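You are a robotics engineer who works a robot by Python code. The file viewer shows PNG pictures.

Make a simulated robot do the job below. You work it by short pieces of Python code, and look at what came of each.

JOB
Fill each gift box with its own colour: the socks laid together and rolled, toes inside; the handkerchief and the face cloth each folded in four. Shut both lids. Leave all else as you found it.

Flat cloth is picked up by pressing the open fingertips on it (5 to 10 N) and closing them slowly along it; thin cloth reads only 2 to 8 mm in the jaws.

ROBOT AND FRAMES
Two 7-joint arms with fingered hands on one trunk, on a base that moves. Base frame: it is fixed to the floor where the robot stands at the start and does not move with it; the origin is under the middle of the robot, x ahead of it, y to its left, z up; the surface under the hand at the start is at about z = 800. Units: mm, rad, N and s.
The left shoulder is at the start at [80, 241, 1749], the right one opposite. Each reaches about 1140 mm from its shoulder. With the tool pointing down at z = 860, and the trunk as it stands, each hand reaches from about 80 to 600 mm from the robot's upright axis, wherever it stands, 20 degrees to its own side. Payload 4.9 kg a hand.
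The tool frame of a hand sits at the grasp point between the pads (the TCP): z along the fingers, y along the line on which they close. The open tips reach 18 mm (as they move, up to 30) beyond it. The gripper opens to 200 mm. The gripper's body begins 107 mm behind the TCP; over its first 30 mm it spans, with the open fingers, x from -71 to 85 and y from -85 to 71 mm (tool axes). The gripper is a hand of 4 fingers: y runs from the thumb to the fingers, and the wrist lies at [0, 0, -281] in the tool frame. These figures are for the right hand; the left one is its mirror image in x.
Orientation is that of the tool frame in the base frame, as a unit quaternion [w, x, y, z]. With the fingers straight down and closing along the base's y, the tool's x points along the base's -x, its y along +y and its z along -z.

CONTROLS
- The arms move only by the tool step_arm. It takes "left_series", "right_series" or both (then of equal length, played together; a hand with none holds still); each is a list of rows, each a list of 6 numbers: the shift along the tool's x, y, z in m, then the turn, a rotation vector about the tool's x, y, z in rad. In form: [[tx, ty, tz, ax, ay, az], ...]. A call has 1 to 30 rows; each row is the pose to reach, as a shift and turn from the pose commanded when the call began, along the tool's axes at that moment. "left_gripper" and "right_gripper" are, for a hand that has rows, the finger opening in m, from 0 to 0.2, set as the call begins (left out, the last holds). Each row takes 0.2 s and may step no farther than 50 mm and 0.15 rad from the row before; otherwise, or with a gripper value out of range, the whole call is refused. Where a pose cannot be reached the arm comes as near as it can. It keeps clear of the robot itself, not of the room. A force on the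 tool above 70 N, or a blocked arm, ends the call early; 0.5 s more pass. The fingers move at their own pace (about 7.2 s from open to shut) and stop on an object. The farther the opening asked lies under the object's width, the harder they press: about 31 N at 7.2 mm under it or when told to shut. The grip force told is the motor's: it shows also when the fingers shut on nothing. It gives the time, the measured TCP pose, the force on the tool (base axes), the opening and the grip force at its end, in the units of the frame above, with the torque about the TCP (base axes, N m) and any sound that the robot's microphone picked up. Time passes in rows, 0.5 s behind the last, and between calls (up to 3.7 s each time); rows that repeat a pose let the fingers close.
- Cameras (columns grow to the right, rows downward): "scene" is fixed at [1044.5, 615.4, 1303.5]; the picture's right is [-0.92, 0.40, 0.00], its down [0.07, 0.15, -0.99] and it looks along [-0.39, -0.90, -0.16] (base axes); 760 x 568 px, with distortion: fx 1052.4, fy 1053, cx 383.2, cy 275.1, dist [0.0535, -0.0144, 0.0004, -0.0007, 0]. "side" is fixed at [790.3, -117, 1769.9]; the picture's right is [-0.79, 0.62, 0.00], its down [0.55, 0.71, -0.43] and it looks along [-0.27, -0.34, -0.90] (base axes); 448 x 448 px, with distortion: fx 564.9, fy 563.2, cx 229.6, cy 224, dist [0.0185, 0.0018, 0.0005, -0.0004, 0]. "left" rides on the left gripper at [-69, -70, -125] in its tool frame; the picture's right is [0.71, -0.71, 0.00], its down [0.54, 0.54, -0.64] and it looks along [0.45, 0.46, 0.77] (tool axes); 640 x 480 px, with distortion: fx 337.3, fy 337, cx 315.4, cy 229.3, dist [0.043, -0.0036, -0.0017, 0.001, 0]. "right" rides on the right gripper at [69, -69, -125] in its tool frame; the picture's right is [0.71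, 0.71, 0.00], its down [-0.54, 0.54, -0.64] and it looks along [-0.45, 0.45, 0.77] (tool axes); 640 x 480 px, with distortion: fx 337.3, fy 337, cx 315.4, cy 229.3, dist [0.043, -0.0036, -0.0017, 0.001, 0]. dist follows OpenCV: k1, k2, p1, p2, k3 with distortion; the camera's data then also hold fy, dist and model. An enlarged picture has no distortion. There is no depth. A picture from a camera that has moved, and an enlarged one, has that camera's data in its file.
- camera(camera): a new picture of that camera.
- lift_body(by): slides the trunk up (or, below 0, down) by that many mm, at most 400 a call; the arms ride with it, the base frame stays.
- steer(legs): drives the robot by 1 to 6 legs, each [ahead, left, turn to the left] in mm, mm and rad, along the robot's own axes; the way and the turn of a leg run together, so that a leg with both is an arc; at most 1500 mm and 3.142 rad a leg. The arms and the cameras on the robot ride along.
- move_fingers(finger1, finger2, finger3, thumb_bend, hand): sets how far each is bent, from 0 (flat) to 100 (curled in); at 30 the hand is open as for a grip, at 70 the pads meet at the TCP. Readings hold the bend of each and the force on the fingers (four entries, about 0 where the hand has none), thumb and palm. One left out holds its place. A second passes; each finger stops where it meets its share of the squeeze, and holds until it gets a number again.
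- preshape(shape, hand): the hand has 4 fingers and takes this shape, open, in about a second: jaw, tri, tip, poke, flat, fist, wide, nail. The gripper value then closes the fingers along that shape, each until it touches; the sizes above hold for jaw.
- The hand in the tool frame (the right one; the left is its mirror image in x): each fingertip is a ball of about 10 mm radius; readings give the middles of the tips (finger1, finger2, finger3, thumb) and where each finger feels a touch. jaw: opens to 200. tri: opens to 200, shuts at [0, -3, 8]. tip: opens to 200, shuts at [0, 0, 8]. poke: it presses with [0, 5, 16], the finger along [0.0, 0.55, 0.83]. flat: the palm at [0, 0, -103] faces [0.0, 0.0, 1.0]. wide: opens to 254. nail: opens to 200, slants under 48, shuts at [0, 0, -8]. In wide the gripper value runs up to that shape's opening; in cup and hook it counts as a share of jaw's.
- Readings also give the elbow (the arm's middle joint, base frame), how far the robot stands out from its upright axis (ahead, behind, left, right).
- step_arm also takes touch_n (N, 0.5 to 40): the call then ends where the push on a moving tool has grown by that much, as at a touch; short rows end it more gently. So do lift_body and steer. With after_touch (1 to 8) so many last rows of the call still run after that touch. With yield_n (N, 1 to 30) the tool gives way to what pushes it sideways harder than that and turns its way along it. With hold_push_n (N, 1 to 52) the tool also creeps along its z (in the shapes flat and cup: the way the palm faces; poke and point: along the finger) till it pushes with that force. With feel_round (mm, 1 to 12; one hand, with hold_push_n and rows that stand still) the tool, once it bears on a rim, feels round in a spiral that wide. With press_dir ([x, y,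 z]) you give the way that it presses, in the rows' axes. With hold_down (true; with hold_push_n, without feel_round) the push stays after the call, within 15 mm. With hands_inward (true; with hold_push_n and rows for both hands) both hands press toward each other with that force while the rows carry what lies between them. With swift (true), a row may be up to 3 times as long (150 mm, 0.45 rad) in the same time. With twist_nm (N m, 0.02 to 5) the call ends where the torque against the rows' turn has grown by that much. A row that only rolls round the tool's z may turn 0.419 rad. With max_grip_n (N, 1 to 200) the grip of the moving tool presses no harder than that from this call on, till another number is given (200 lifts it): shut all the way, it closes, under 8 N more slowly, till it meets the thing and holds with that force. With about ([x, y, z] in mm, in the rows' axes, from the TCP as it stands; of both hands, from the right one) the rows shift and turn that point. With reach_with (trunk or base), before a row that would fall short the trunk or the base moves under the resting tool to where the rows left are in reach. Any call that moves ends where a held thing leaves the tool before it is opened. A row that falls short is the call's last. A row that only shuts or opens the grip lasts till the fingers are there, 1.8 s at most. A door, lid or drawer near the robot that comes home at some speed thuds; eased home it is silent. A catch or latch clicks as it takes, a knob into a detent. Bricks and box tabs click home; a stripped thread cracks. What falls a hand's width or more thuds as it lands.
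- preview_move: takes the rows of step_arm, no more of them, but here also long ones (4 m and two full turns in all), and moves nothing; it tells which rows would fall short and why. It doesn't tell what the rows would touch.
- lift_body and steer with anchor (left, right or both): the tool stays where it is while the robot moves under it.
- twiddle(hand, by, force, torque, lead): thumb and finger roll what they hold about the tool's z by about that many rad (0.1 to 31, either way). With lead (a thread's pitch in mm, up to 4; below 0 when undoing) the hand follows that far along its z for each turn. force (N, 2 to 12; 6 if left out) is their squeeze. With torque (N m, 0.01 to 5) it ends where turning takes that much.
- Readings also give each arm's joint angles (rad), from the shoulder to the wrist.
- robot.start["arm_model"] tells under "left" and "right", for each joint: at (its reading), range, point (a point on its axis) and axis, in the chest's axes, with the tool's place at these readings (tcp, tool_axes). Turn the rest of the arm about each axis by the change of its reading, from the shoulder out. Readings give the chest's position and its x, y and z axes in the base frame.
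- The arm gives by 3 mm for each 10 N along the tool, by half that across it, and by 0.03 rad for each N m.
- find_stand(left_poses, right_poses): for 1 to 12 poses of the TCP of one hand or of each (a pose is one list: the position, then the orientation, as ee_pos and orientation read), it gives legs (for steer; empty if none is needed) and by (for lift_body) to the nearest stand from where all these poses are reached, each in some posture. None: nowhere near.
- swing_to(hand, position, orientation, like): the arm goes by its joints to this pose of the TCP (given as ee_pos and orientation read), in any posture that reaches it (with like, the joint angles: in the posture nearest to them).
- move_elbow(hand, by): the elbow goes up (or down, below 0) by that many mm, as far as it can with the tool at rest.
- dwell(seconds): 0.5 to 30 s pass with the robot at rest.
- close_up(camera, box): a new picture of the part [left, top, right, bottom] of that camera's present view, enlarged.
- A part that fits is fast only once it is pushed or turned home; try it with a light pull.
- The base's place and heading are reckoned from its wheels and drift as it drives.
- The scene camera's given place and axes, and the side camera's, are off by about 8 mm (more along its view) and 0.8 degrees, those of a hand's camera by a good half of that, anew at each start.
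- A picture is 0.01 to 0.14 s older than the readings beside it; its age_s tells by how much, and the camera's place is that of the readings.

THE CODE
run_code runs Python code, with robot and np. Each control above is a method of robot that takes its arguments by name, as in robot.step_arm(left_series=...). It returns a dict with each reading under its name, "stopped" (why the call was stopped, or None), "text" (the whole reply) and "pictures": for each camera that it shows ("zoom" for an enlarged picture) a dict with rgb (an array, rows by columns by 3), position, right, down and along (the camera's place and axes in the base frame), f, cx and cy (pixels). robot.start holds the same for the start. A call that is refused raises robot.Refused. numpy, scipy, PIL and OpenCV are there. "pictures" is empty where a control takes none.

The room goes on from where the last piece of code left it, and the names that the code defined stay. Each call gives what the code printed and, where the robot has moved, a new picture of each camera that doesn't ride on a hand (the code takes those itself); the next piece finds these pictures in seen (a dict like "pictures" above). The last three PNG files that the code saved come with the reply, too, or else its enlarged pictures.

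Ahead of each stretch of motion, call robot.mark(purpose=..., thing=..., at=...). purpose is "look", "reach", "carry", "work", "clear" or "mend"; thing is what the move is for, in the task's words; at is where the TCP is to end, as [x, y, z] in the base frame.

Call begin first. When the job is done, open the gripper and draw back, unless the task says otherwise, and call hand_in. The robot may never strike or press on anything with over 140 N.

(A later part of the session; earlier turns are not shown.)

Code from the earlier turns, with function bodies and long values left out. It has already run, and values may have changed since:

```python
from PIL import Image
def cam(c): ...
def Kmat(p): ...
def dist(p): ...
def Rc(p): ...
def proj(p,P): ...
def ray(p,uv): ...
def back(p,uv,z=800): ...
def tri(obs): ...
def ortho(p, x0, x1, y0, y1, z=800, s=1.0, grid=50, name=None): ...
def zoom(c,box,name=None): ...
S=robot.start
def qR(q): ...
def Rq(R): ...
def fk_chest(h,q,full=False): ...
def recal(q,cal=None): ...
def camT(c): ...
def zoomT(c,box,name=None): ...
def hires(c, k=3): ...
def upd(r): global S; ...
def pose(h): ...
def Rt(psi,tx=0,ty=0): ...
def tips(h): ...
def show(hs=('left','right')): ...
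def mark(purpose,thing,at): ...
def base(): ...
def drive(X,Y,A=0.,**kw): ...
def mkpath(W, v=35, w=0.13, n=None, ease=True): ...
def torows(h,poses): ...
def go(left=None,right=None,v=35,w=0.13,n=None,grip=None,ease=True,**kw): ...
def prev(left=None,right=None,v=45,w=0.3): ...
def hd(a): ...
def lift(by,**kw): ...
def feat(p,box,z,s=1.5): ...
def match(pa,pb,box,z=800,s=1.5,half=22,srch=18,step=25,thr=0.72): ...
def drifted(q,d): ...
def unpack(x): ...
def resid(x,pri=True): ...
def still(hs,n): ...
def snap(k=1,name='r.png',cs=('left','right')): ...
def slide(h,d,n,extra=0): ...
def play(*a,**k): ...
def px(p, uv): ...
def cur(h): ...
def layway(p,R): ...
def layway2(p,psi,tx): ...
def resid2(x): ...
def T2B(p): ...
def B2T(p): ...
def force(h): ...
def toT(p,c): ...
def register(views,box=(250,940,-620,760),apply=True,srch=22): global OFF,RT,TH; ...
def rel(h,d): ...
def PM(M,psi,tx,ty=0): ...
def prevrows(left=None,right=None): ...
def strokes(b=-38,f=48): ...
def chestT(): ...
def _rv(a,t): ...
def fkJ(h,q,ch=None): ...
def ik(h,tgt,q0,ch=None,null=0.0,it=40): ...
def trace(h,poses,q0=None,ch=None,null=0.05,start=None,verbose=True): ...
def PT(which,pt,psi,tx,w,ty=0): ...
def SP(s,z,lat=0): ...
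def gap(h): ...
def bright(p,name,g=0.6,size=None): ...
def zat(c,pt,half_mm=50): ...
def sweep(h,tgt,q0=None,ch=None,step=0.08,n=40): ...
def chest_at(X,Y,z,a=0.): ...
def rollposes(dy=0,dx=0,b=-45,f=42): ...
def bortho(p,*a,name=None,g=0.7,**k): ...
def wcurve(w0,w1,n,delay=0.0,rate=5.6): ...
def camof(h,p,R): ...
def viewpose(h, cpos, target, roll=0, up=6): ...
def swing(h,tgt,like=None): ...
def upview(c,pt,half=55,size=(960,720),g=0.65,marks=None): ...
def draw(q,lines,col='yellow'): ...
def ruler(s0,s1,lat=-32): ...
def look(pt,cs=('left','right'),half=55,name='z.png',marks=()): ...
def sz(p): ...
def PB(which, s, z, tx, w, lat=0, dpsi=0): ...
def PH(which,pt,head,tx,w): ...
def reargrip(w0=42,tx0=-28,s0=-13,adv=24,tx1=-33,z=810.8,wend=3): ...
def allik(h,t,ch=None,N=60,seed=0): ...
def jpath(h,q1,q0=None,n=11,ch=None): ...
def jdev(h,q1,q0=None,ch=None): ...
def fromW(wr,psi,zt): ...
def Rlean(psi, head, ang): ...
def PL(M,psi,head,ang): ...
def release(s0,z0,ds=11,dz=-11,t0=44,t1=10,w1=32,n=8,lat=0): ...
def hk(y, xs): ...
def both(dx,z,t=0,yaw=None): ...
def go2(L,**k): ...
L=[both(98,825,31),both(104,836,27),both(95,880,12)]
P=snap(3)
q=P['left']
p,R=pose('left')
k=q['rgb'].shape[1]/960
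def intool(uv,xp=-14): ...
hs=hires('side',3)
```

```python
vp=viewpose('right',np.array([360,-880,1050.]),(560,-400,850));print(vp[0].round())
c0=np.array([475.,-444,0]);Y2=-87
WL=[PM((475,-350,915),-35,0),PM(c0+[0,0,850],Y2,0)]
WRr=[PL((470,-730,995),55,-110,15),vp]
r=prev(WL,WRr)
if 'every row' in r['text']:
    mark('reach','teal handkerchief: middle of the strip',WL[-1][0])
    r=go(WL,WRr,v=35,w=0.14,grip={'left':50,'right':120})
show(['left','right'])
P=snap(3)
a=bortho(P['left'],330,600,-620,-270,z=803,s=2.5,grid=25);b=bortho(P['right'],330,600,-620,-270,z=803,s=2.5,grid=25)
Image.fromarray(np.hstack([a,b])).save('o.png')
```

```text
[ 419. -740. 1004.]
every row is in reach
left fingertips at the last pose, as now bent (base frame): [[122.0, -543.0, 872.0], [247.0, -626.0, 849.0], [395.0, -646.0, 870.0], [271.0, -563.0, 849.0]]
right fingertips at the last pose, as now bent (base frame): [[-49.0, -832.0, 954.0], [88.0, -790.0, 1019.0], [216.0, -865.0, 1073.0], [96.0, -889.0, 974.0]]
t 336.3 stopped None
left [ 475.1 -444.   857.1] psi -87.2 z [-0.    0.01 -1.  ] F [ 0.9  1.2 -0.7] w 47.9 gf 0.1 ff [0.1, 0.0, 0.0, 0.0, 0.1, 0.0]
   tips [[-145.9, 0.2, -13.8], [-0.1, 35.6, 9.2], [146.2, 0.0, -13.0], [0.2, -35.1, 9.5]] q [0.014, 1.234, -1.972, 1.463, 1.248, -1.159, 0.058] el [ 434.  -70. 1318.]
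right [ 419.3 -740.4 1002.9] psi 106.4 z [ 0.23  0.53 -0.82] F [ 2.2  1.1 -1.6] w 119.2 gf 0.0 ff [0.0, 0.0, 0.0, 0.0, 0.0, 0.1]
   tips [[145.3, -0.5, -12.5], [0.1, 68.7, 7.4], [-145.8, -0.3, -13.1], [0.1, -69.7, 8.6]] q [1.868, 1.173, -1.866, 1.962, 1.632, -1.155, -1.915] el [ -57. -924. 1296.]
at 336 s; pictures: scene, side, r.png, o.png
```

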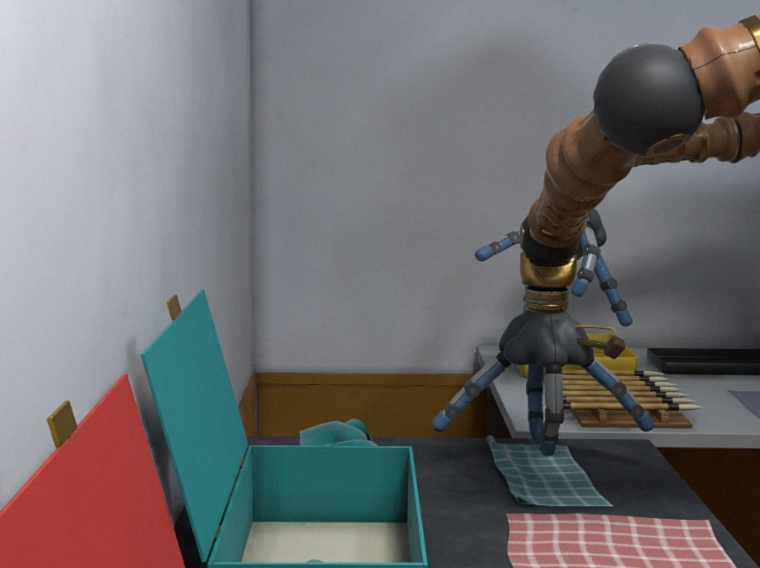

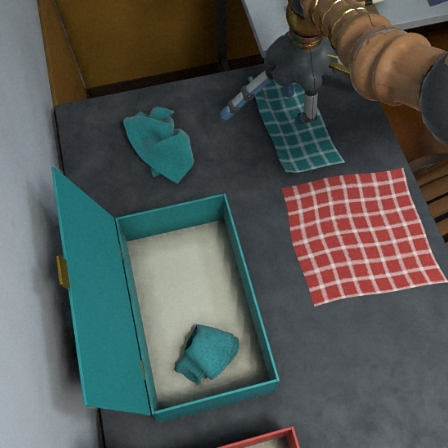

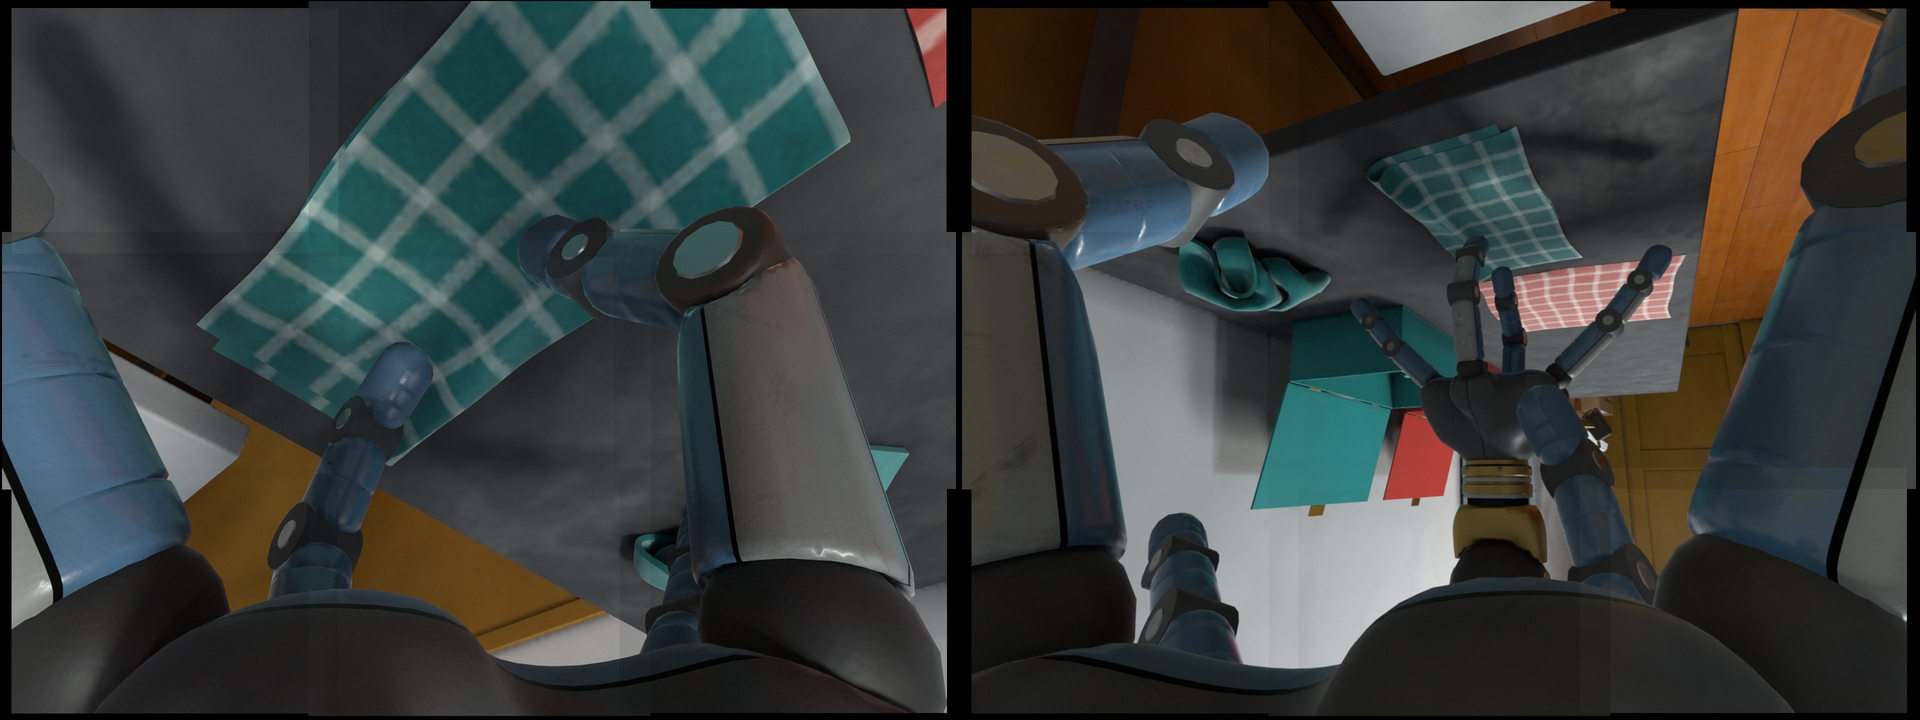

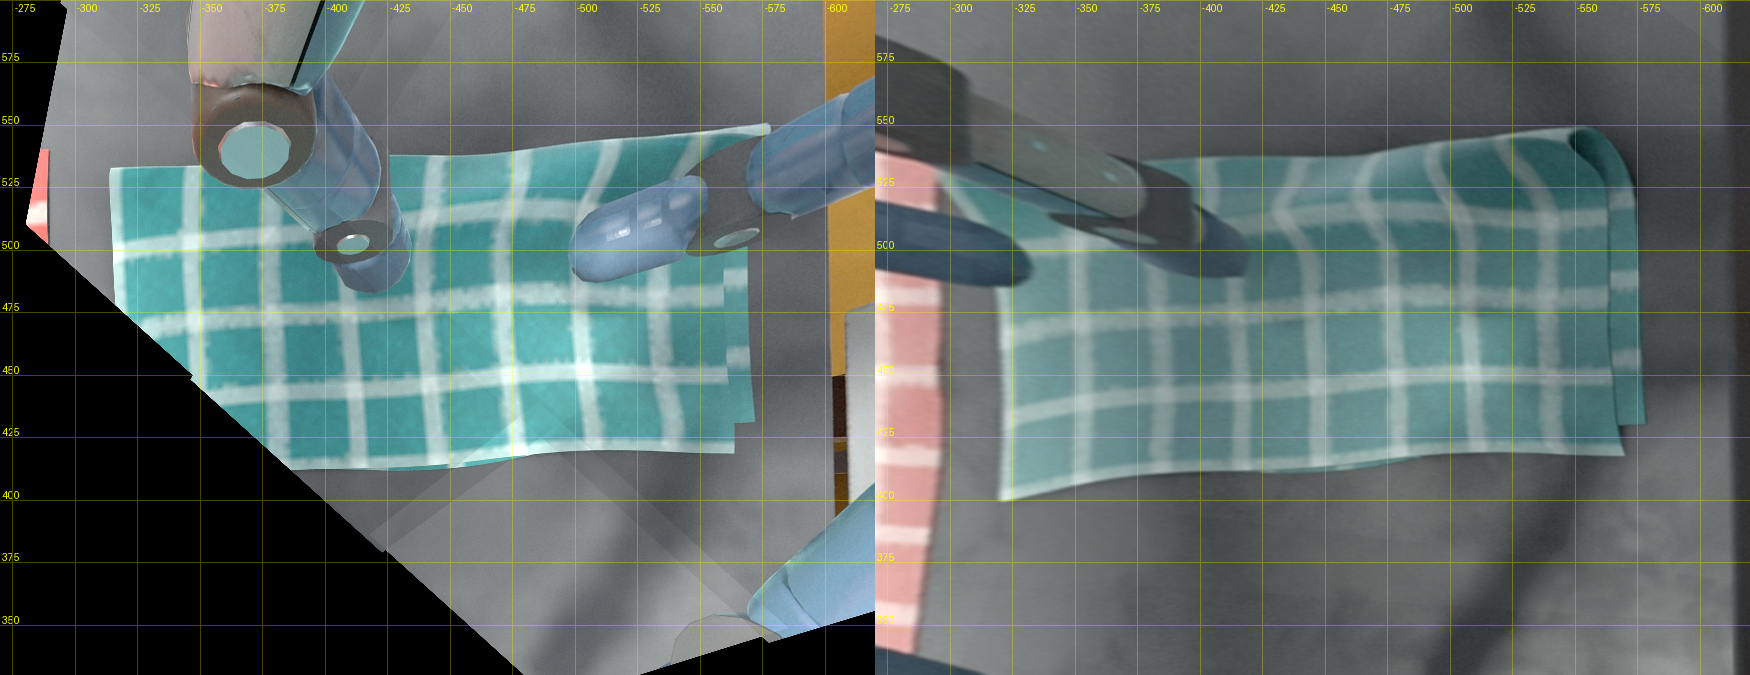

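```python
c0=np.array([476.5,-443.5,0]);Y2=-86.5
mark('work','teal handkerchief: second fold',c0+[0,0,817])
r=go([PM(c0+[0,0,822],Y2,0),PM(c0+[0,0,809.2],Y2,0)],v=20)
print(force('left'),tips('left')[[1,3],2].round(1))
r=play(still(['left'],12),grip={'left':0},hold_push_n=8)
print(force('left'),gap('left'))
r=go([PM(c0+[0,0,830],Y2,0),PM(c0+[0,0,858],Y2,0)],v=18)
show(['left']);print(gap('left'))
Z=look(c0+[0,0,835],cs=('scene','right'),half=90)
P=snap(1)
```

```text
[ 0.14811331  1.15674649 10.1       ] [811.7 811.6]
[0.7779336  1.21442139 6.6       ] 19.8
t 343.5 stopped None
left [ 476.5 -442.4  865.2] psi -86.1 z [-0.  0. -1.] F [-1.9  1.3  0.4] w 0.0 gf 14.6 ff [0.0, 0.1, 0.1, 0.1, 0.1, 0.0]
   tips [[-116.0, 0.6, 6.1], [-0.1, 12.0, 8.4], [114.7, -0.8, 5.7], [-0.7, -7.1, 7.6]] q [0.024, 1.239, -1.963, 1.475, 1.251, -1.168, 0.07] el [ 436.  -65. 1322.]
19.1
at 344 s; pictures: scene, side, z.png, r.png
```

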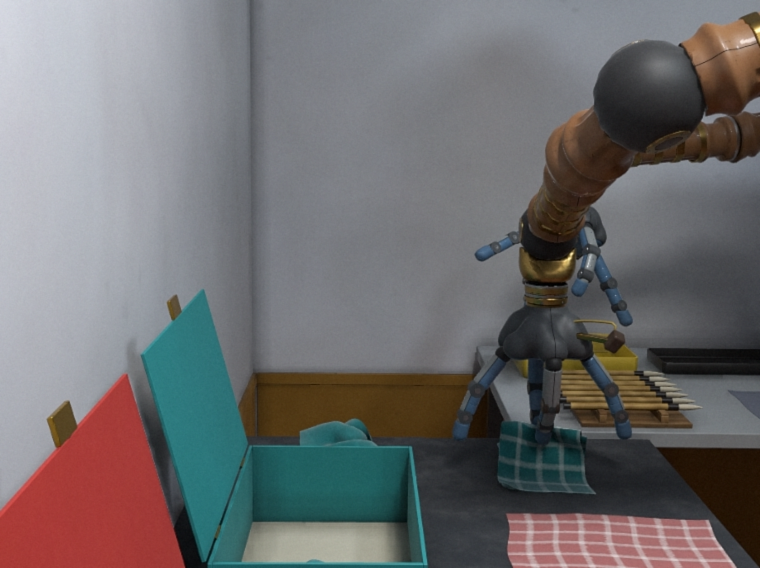

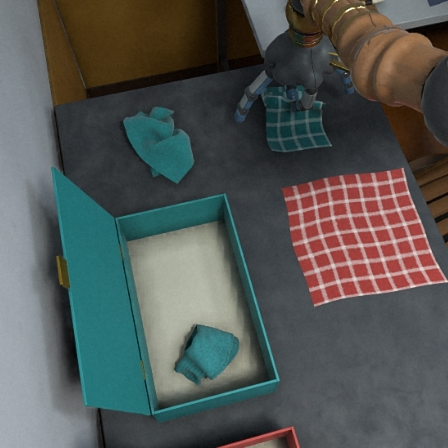

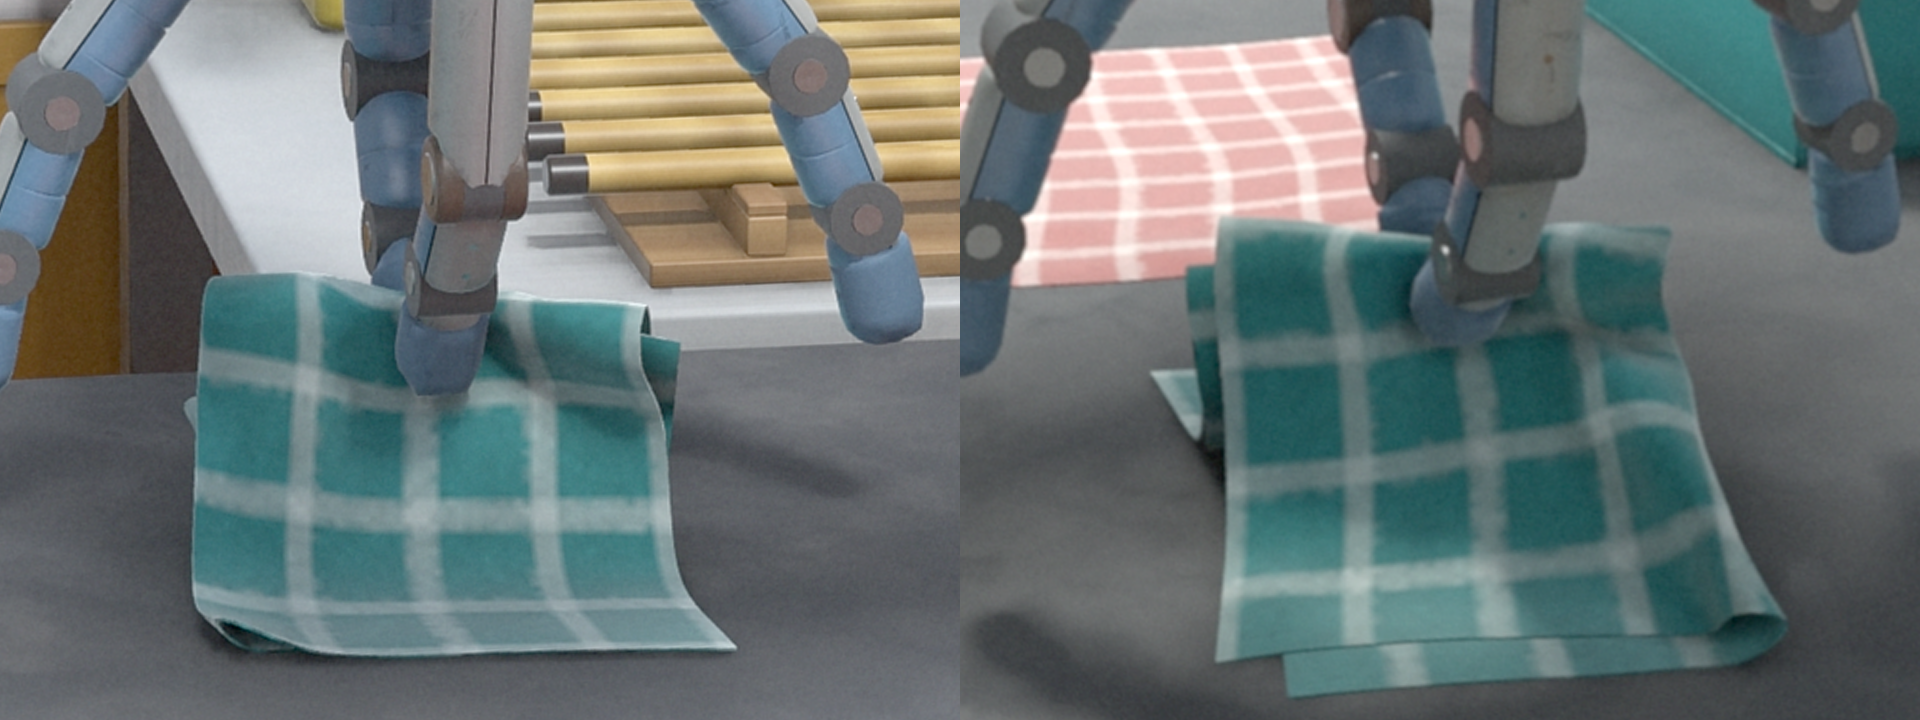

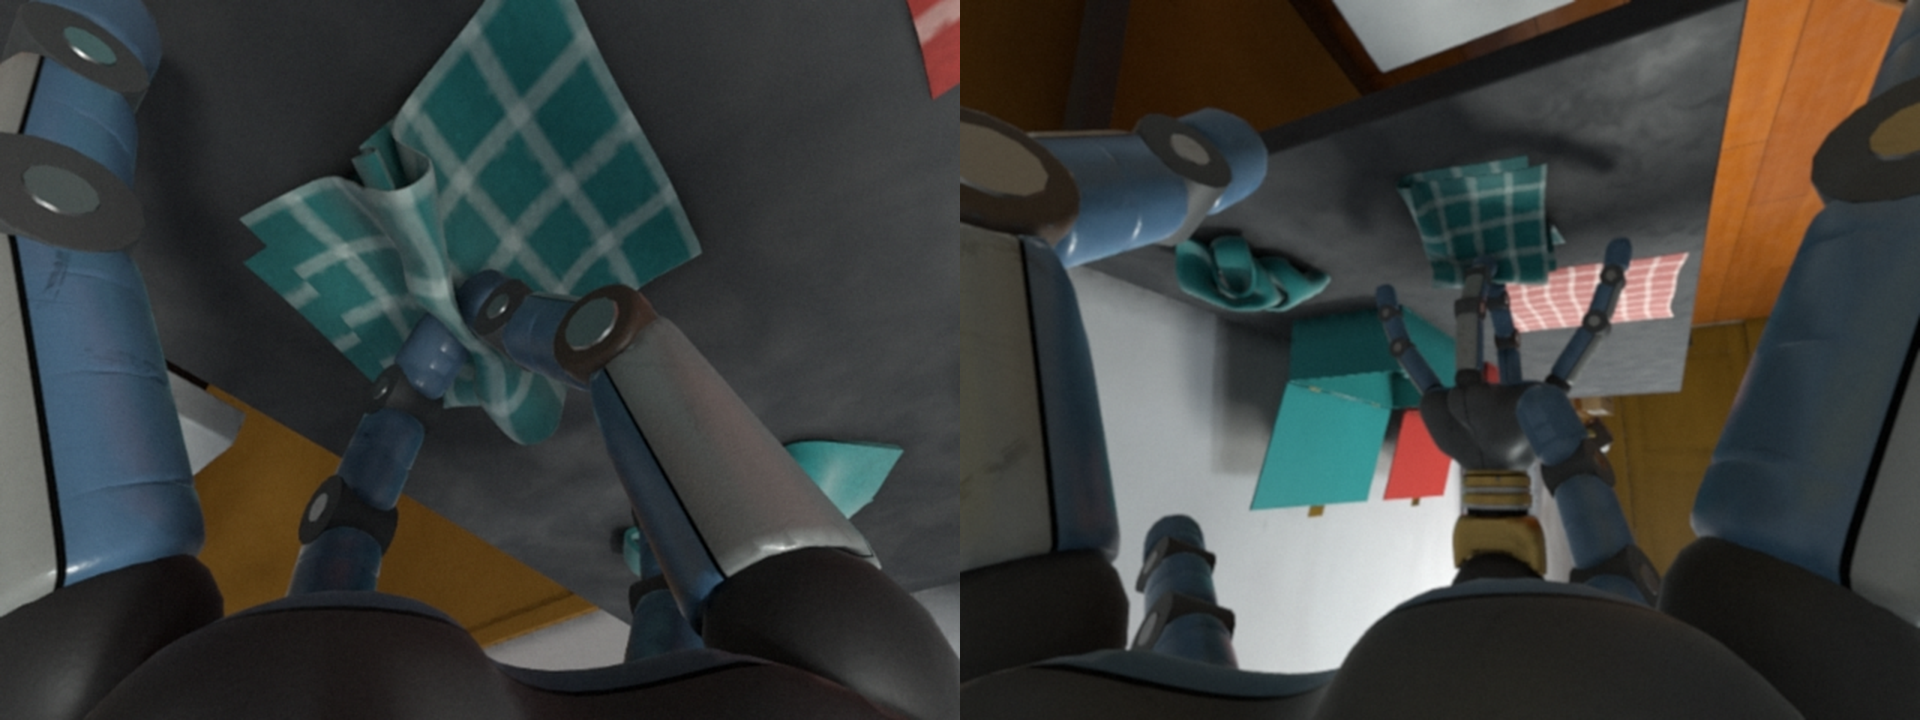

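```python
W=[PM(c0+[3,5,935],Y2,0),PM((560,-350,1015),-87,0),PM((660,-250,1035),-88,0)]
r=prev(W,None)
mark('carry','teal handkerchief: into the teal box',(762,-138,870))
r=go(W,v=28)
r=upd(robot.move_fingers(finger1=45,finger3=45,hand='left'))
show(['left']);print(gap('left'),S['left_bend'])
Z=look(pose('left')[0]-[0,0,45],cs=('scene','right'),half=110)
```

```text
every row is in reach
left fingertips at the last pose, as now bent (base frame): [[398.0, -447.0, 1036.0], [502.0, -501.0, 1035.0], [613.0, -532.0, 1037.0], [509.0, -483.0, 1035.0]]
t 348.3 stopped None
left [ 659.3 -248.9 1042.1] psi -87.8 z [ 0.  0. -1.] F [0.5 0.4 0.4] w 86.0 gf 0.2 ff [0.0, 0.1, 0.0, 0.0, 0.0, 0.0]
   tips [[-100.9, -0.2, 11.0], [-0.1, 12.0, 8.4], [97.6, 0.0, 11.8], [-0.7, -7.1, 7.6]] q [0.389, 1.489, -1.824, 1.499, 1.499, -1.307, -0.408] el [ 443.   95. 1434.]
19.1 [33.0, 69.0, 34.0, 70.0]
at 348 s; pictures: scene, side, z.png
```

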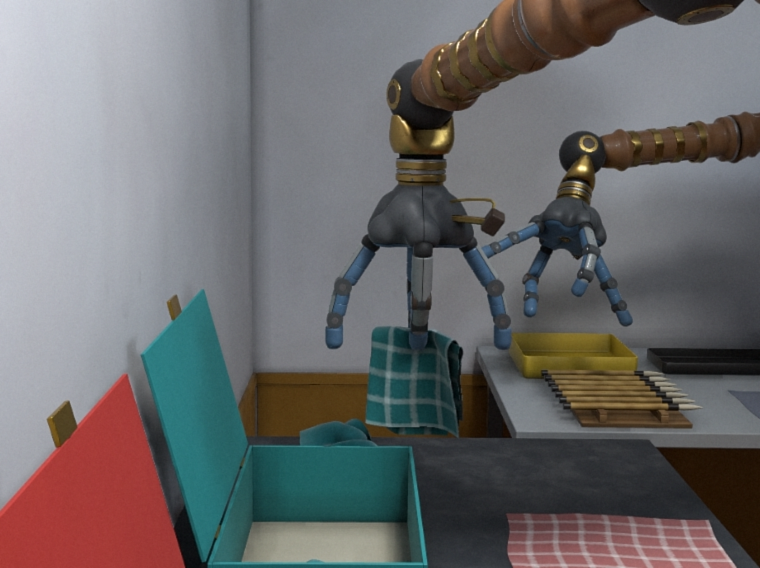

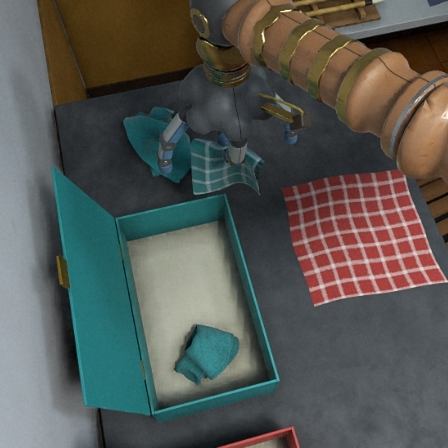

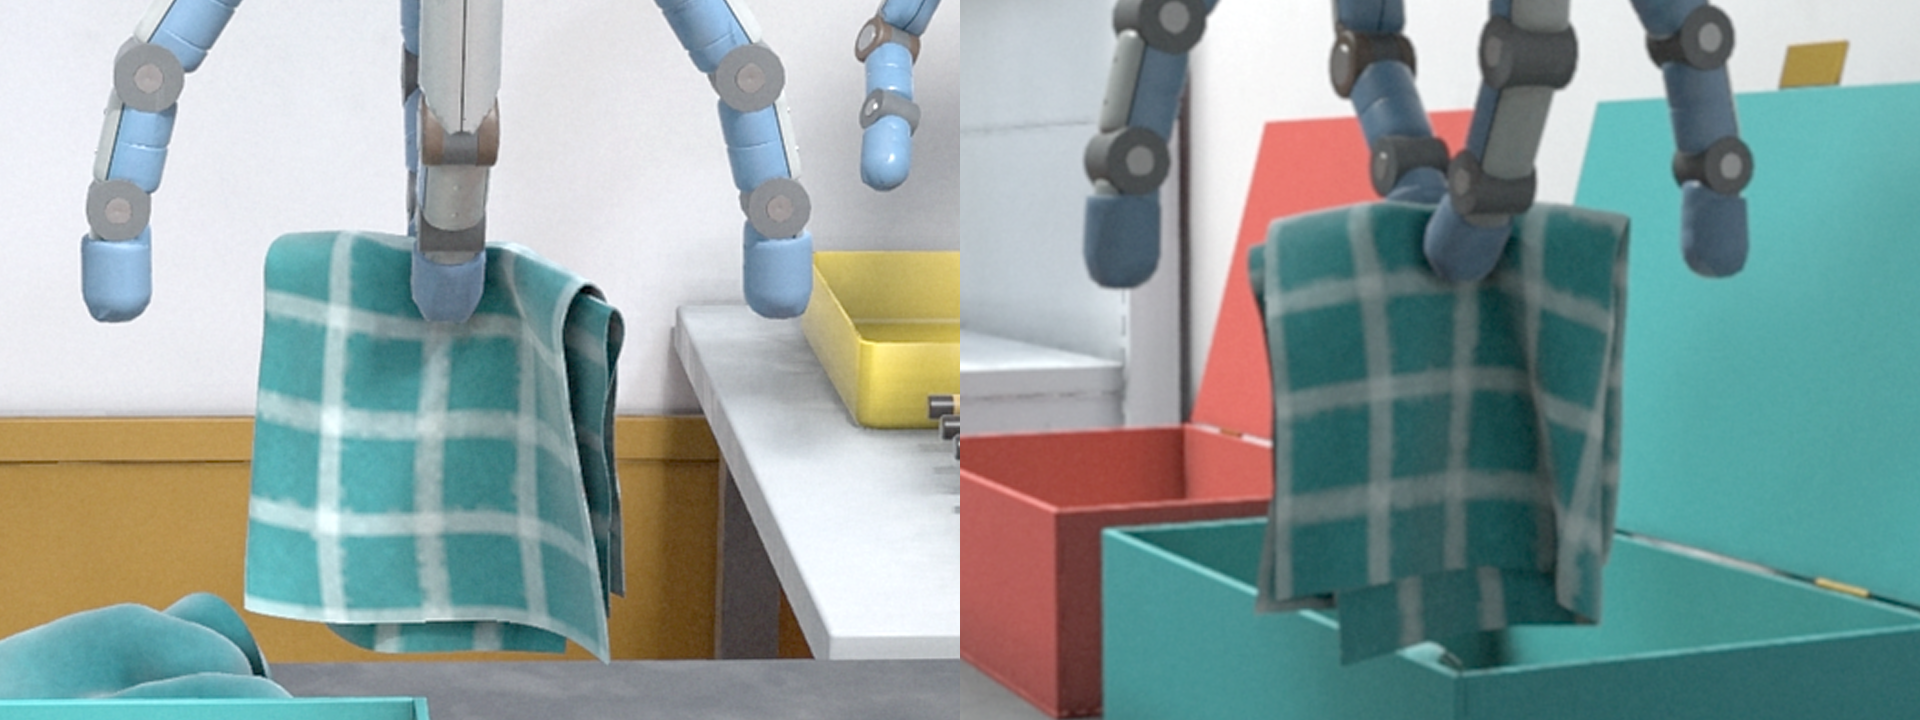

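```python
Y2=-88.5
W=[PM((745,-212,1032),Y2,0),PM((761,-207,985),Y2,0),PM((761,-207,932),Y2,0)]
W2=[PM((761,-190,910),Y2,-4),PM((760.5,-160,882),Y2,-10),PM((760,-130,864),Y2,-14)]
r=prev(W+W2,None)
r=go(W,v=24)
show(['left']);print(gap('left'),S['left_bend'])
Z=look((761,-207,880),cs=('scene','side'),half=110)
```

```text
every row is in reach
left fingertips at the last pose, as now bent (base frame): [[552.0, -384.0, 861.0], [641.0, -432.0, 867.0], [736.0, -459.0, 860.0], [648.0, -415.0, 862.0]]
t 351.5 stopped None
left [ 761.  -207.   939.7] psi -88.3 z [-0.  0. -1.] F [-0.7  1.4 -0.4] w 62.6 gf 0.0 ff [0.1, 0.0, 0.0, 0.0, 0.0, 0.0]
   tips [[-77.2, -0.3, 8.7], [0.1, 11.2, 8.0], [73.2, 0.6, 7.8], [-0.3, -9.6, 9.0]] q [0.246, 1.328, -1.822, 0.963, 1.508, -1.229, -0.791] el [ 446.   29. 1365.]
20.8 [43.0, 70.0, 45.0, 76.0]
at 352 s; pictures: scene, side, z.png
```

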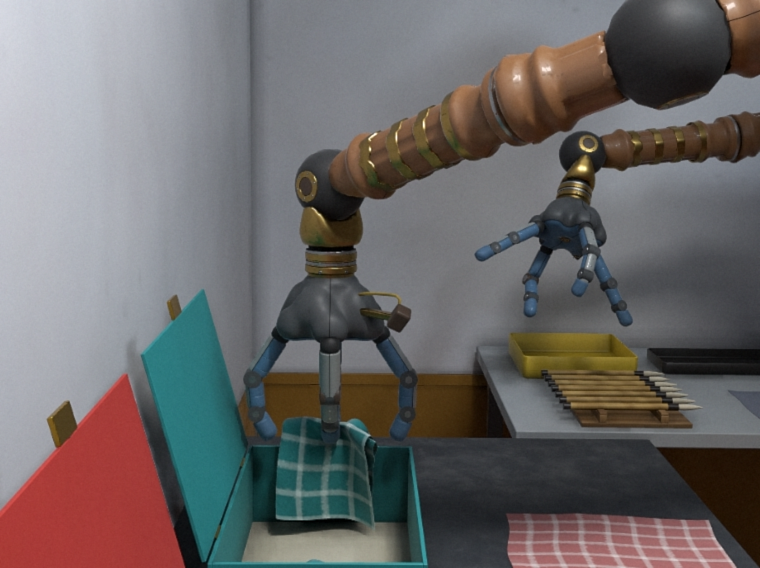

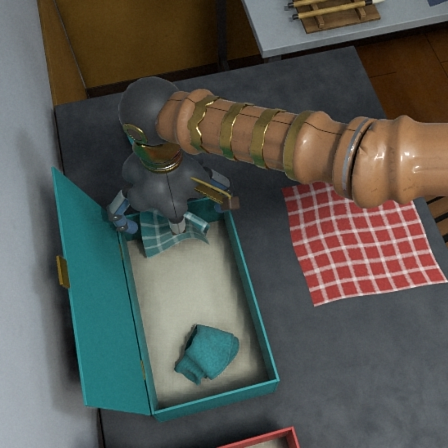

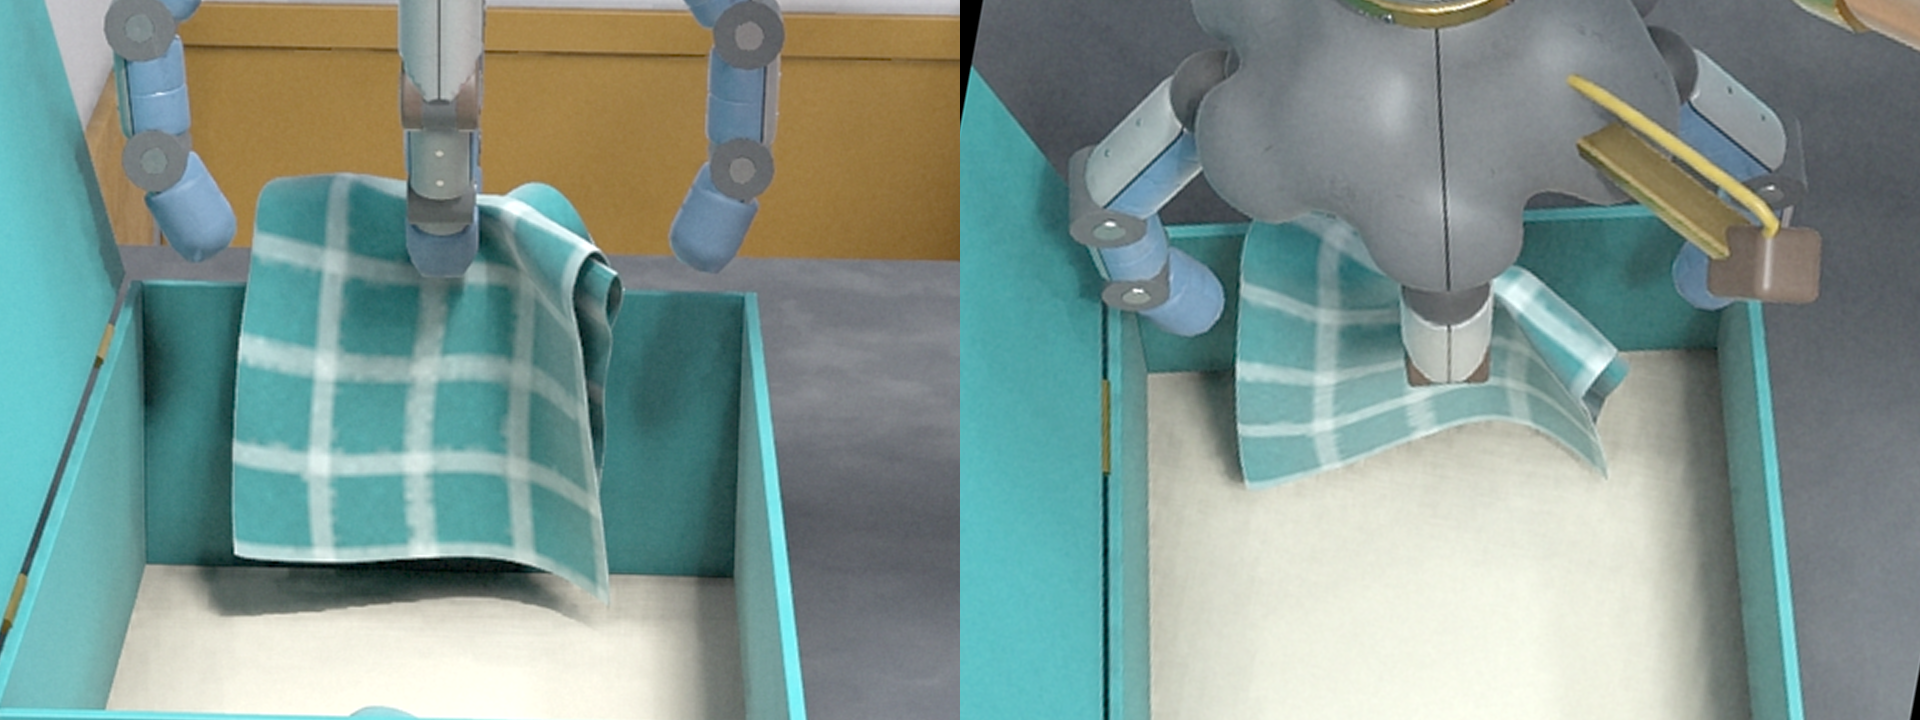

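```python
r=go([PM((761,-200,923),Y2,-8),PM((761,-160,906),Y2,-20)],v=22,w=0.12)
show(['left']);print(gap('left'),S['left_bend'])
Z=look((761,-190,860),cs=('scene','side'),half=100)
```

```text
t 352.9 stopped None
left [ 760.8 -157.   913.8] psi -88.8 z [ 0.   -0.34 -0.94] F [-0.5  0.4 -0.2] w 58.0 gf 0.1 ff [0.0, 0.0, 0.0, 0.0, 0.0, 0.1]
   tips [[-73.3, -0.8, 8.0], [0.1, 11.2, 8.0], [71.3, 0.1, 8.1], [-0.3, -9.6, 9.0]] q [0.473, 1.197, -1.696, 0.981, 1.648, -1.093, -1.112] el [ 404.  115. 1314.]
20.8 [45.0, 70.0, 45.0, 76.0]
at 353 s; pictures: scene, side, z.png
```

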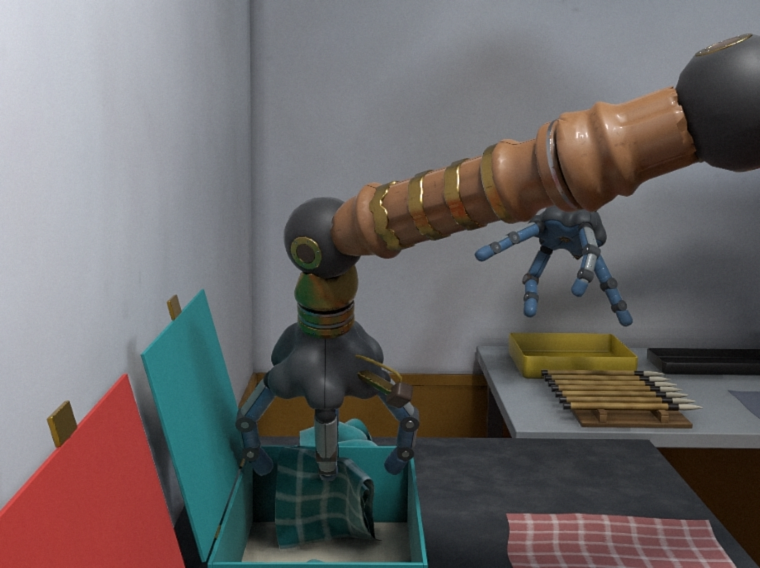

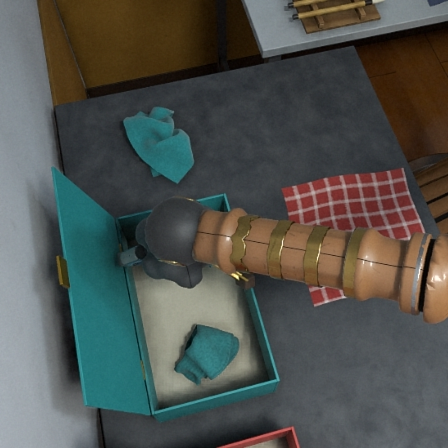

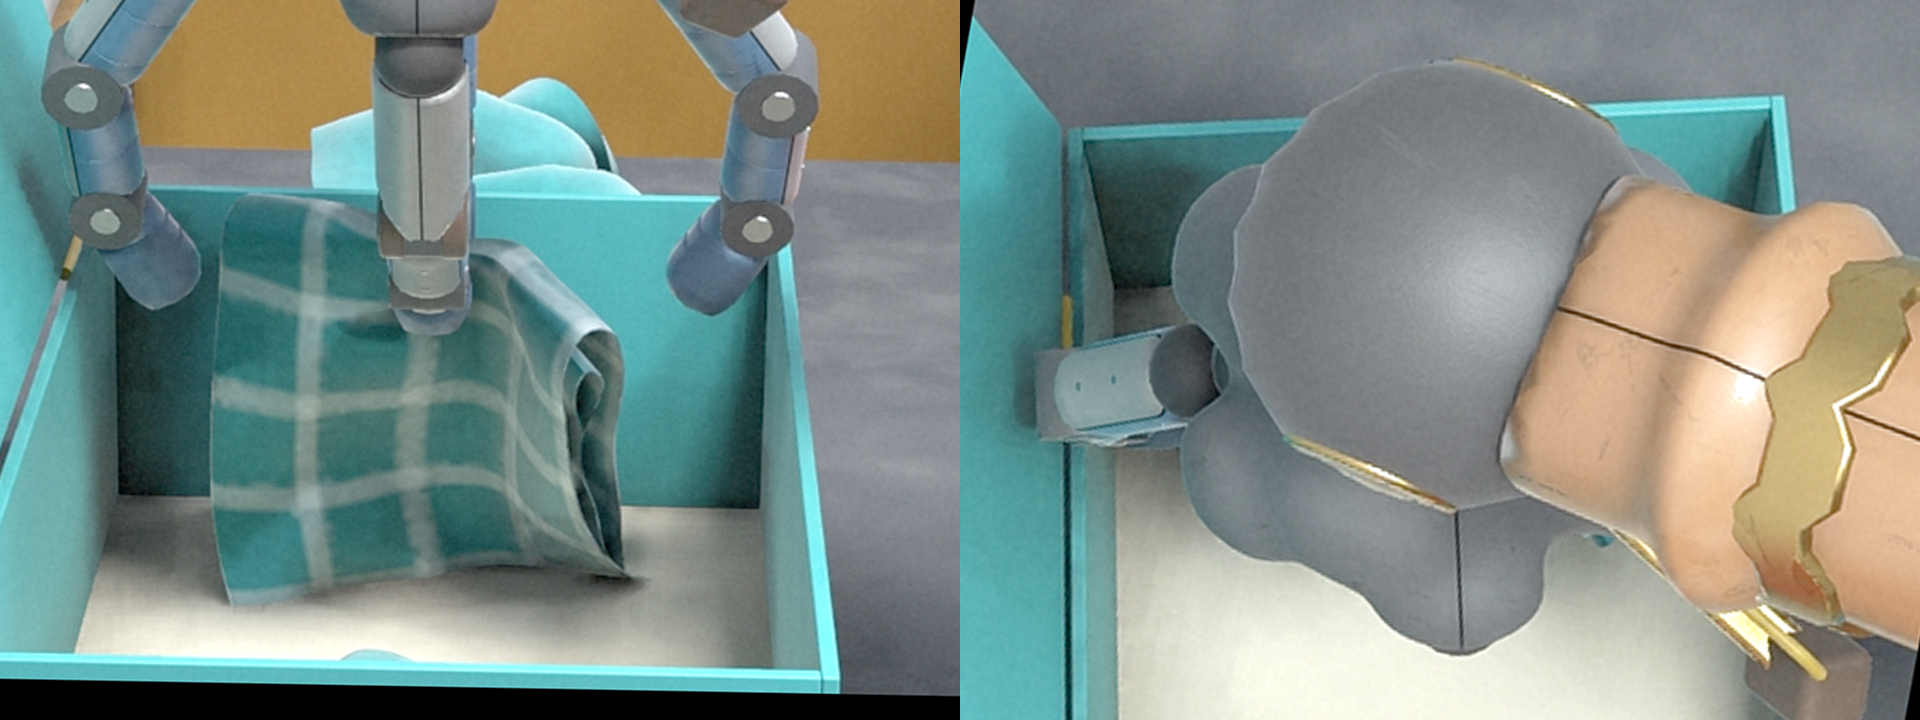

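```python
for uv in [(230,603),(630,577),(430,572)]: print(back(Z['scene'],uv,805).round())
Z2=look((755,-165,850),cs=('left',),half=100)
```

```text
[[ 827. -145.  805.]]
[[ 718. -167.  805.]]
[[ 774. -168.  805.]]
at 353 s; pictures: z.png
```

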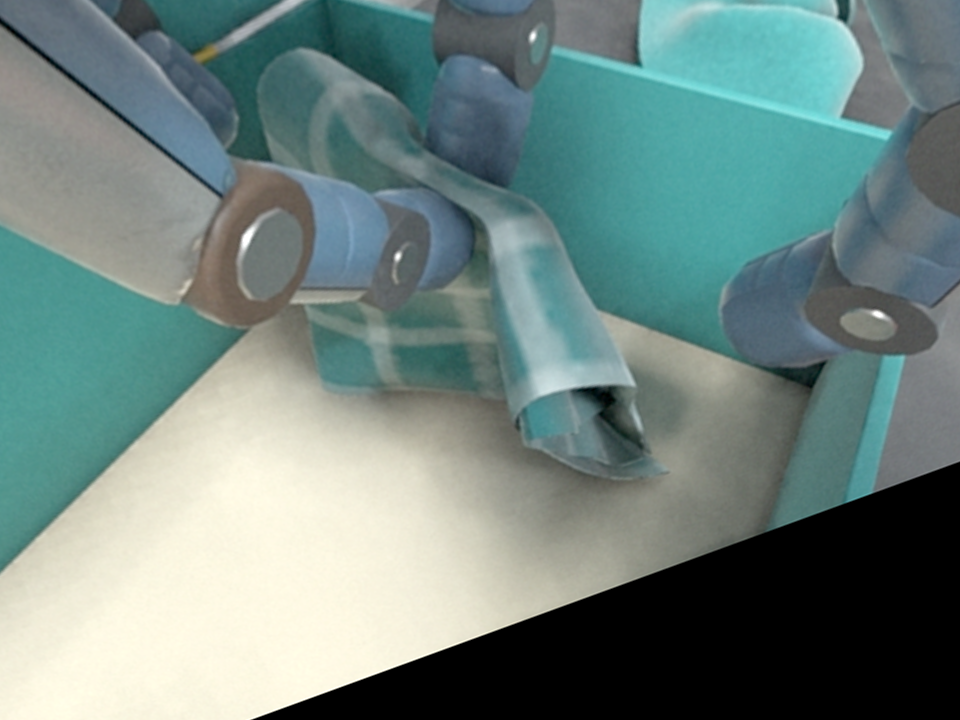

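```python
r=upd(robot.move_fingers(finger1=53,finger3=47,hand='left'))
r=go([PM((758,-135,897),Y2,-22),PM((755,-108,882),Y2,-22)],v=16,w=0.12)
show(['left']);print(gap('left'),S['left_bend'])
Z=look((761,-140,850),cs=('scene','left'),half=100)
```

```text
t 355.8 stopped None
left [ 754.7 -104.8  889.4] psi -88.6 z [ 0.01 -0.38 -0.93] F [-0.   1.5  1.6] w 37.8 gf 0.0 ff [0.0, 0.0, 0.0, 0.0, 0.0, 0.0]
   tips [[-51.5, 0.0, 8.3], [0.1, 11.2, 8.0], [68.4, 0.1, 7.9], [0.0, -7.9, 8.0]] q [0.548, 1.159, -1.695, 0.948, 1.677, -1.082, -1.237] el [ 385.  139. 1298.]
19.1 [53.0, 70.0, 47.0, 76.0]
at 356 s; pictures: scene, side, z.png
```

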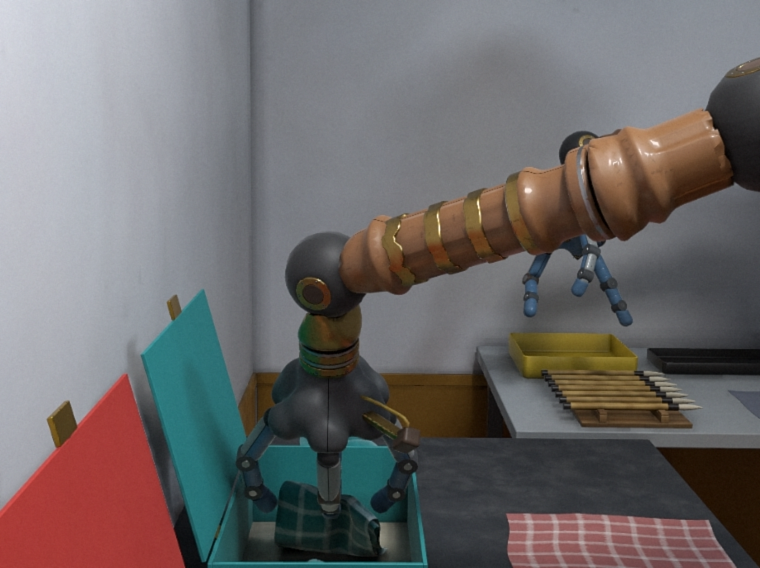

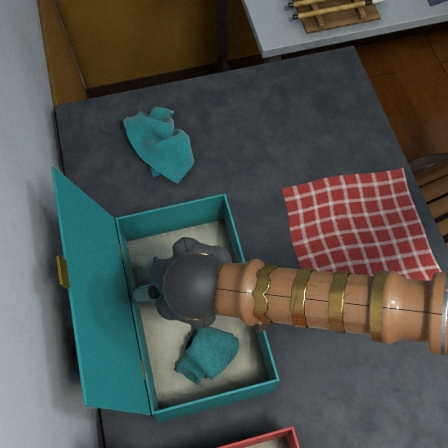

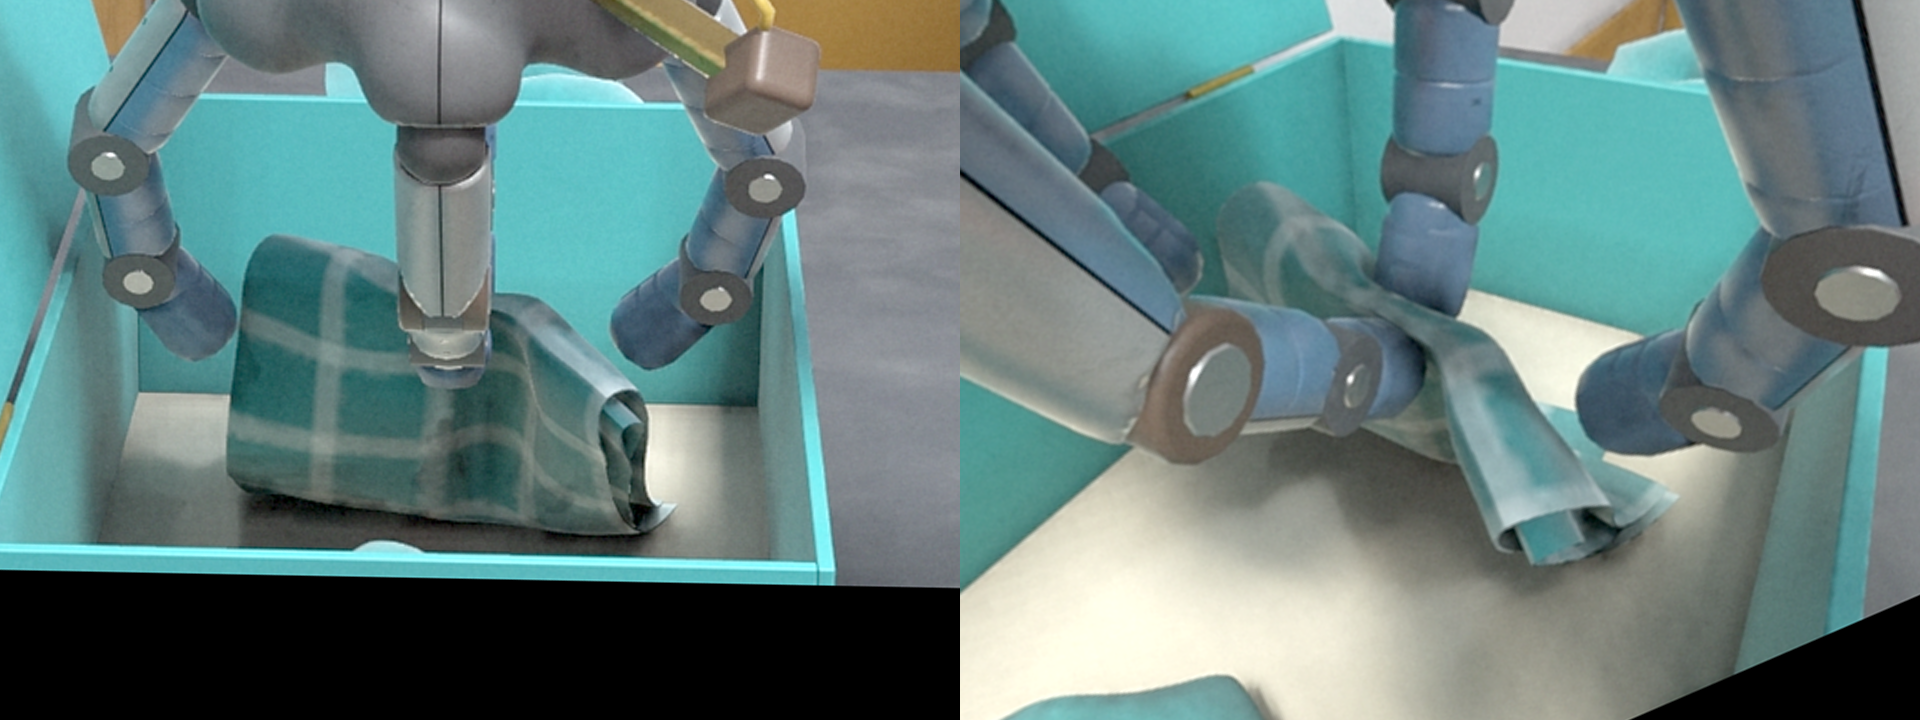

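```python
r=go([PM((753.5,-97,868),Y2,-23),PM((752.5,-86,852),Y2,-24)],v=12,w=0.12)
show(['left'])
Z=look((761,-130,835),cs=('scene','left'),half=100)
```

```text
t 357.4 stopped None
left [752.4 -82.8 859.9] psi -88.8 z [-0.   -0.4  -0.92] F [0.8 1.1 1.5] w 38.9 gf 0.7 ff [1.0, 0.0, 0.0, 0.1, 0.0, 0.0]
   tips [[-53.4, 0.1, 9.6], [0.1, 11.2, 8.0], [68.4, 0.1, 7.9], [0.0, -7.9, 8.0]] q [0.539, 1.107, -1.656, 0.84, 1.702, -1.089, -1.36] el [ 379.  132. 1278.]
at 358 s; pictures: scene, side, z.png
```

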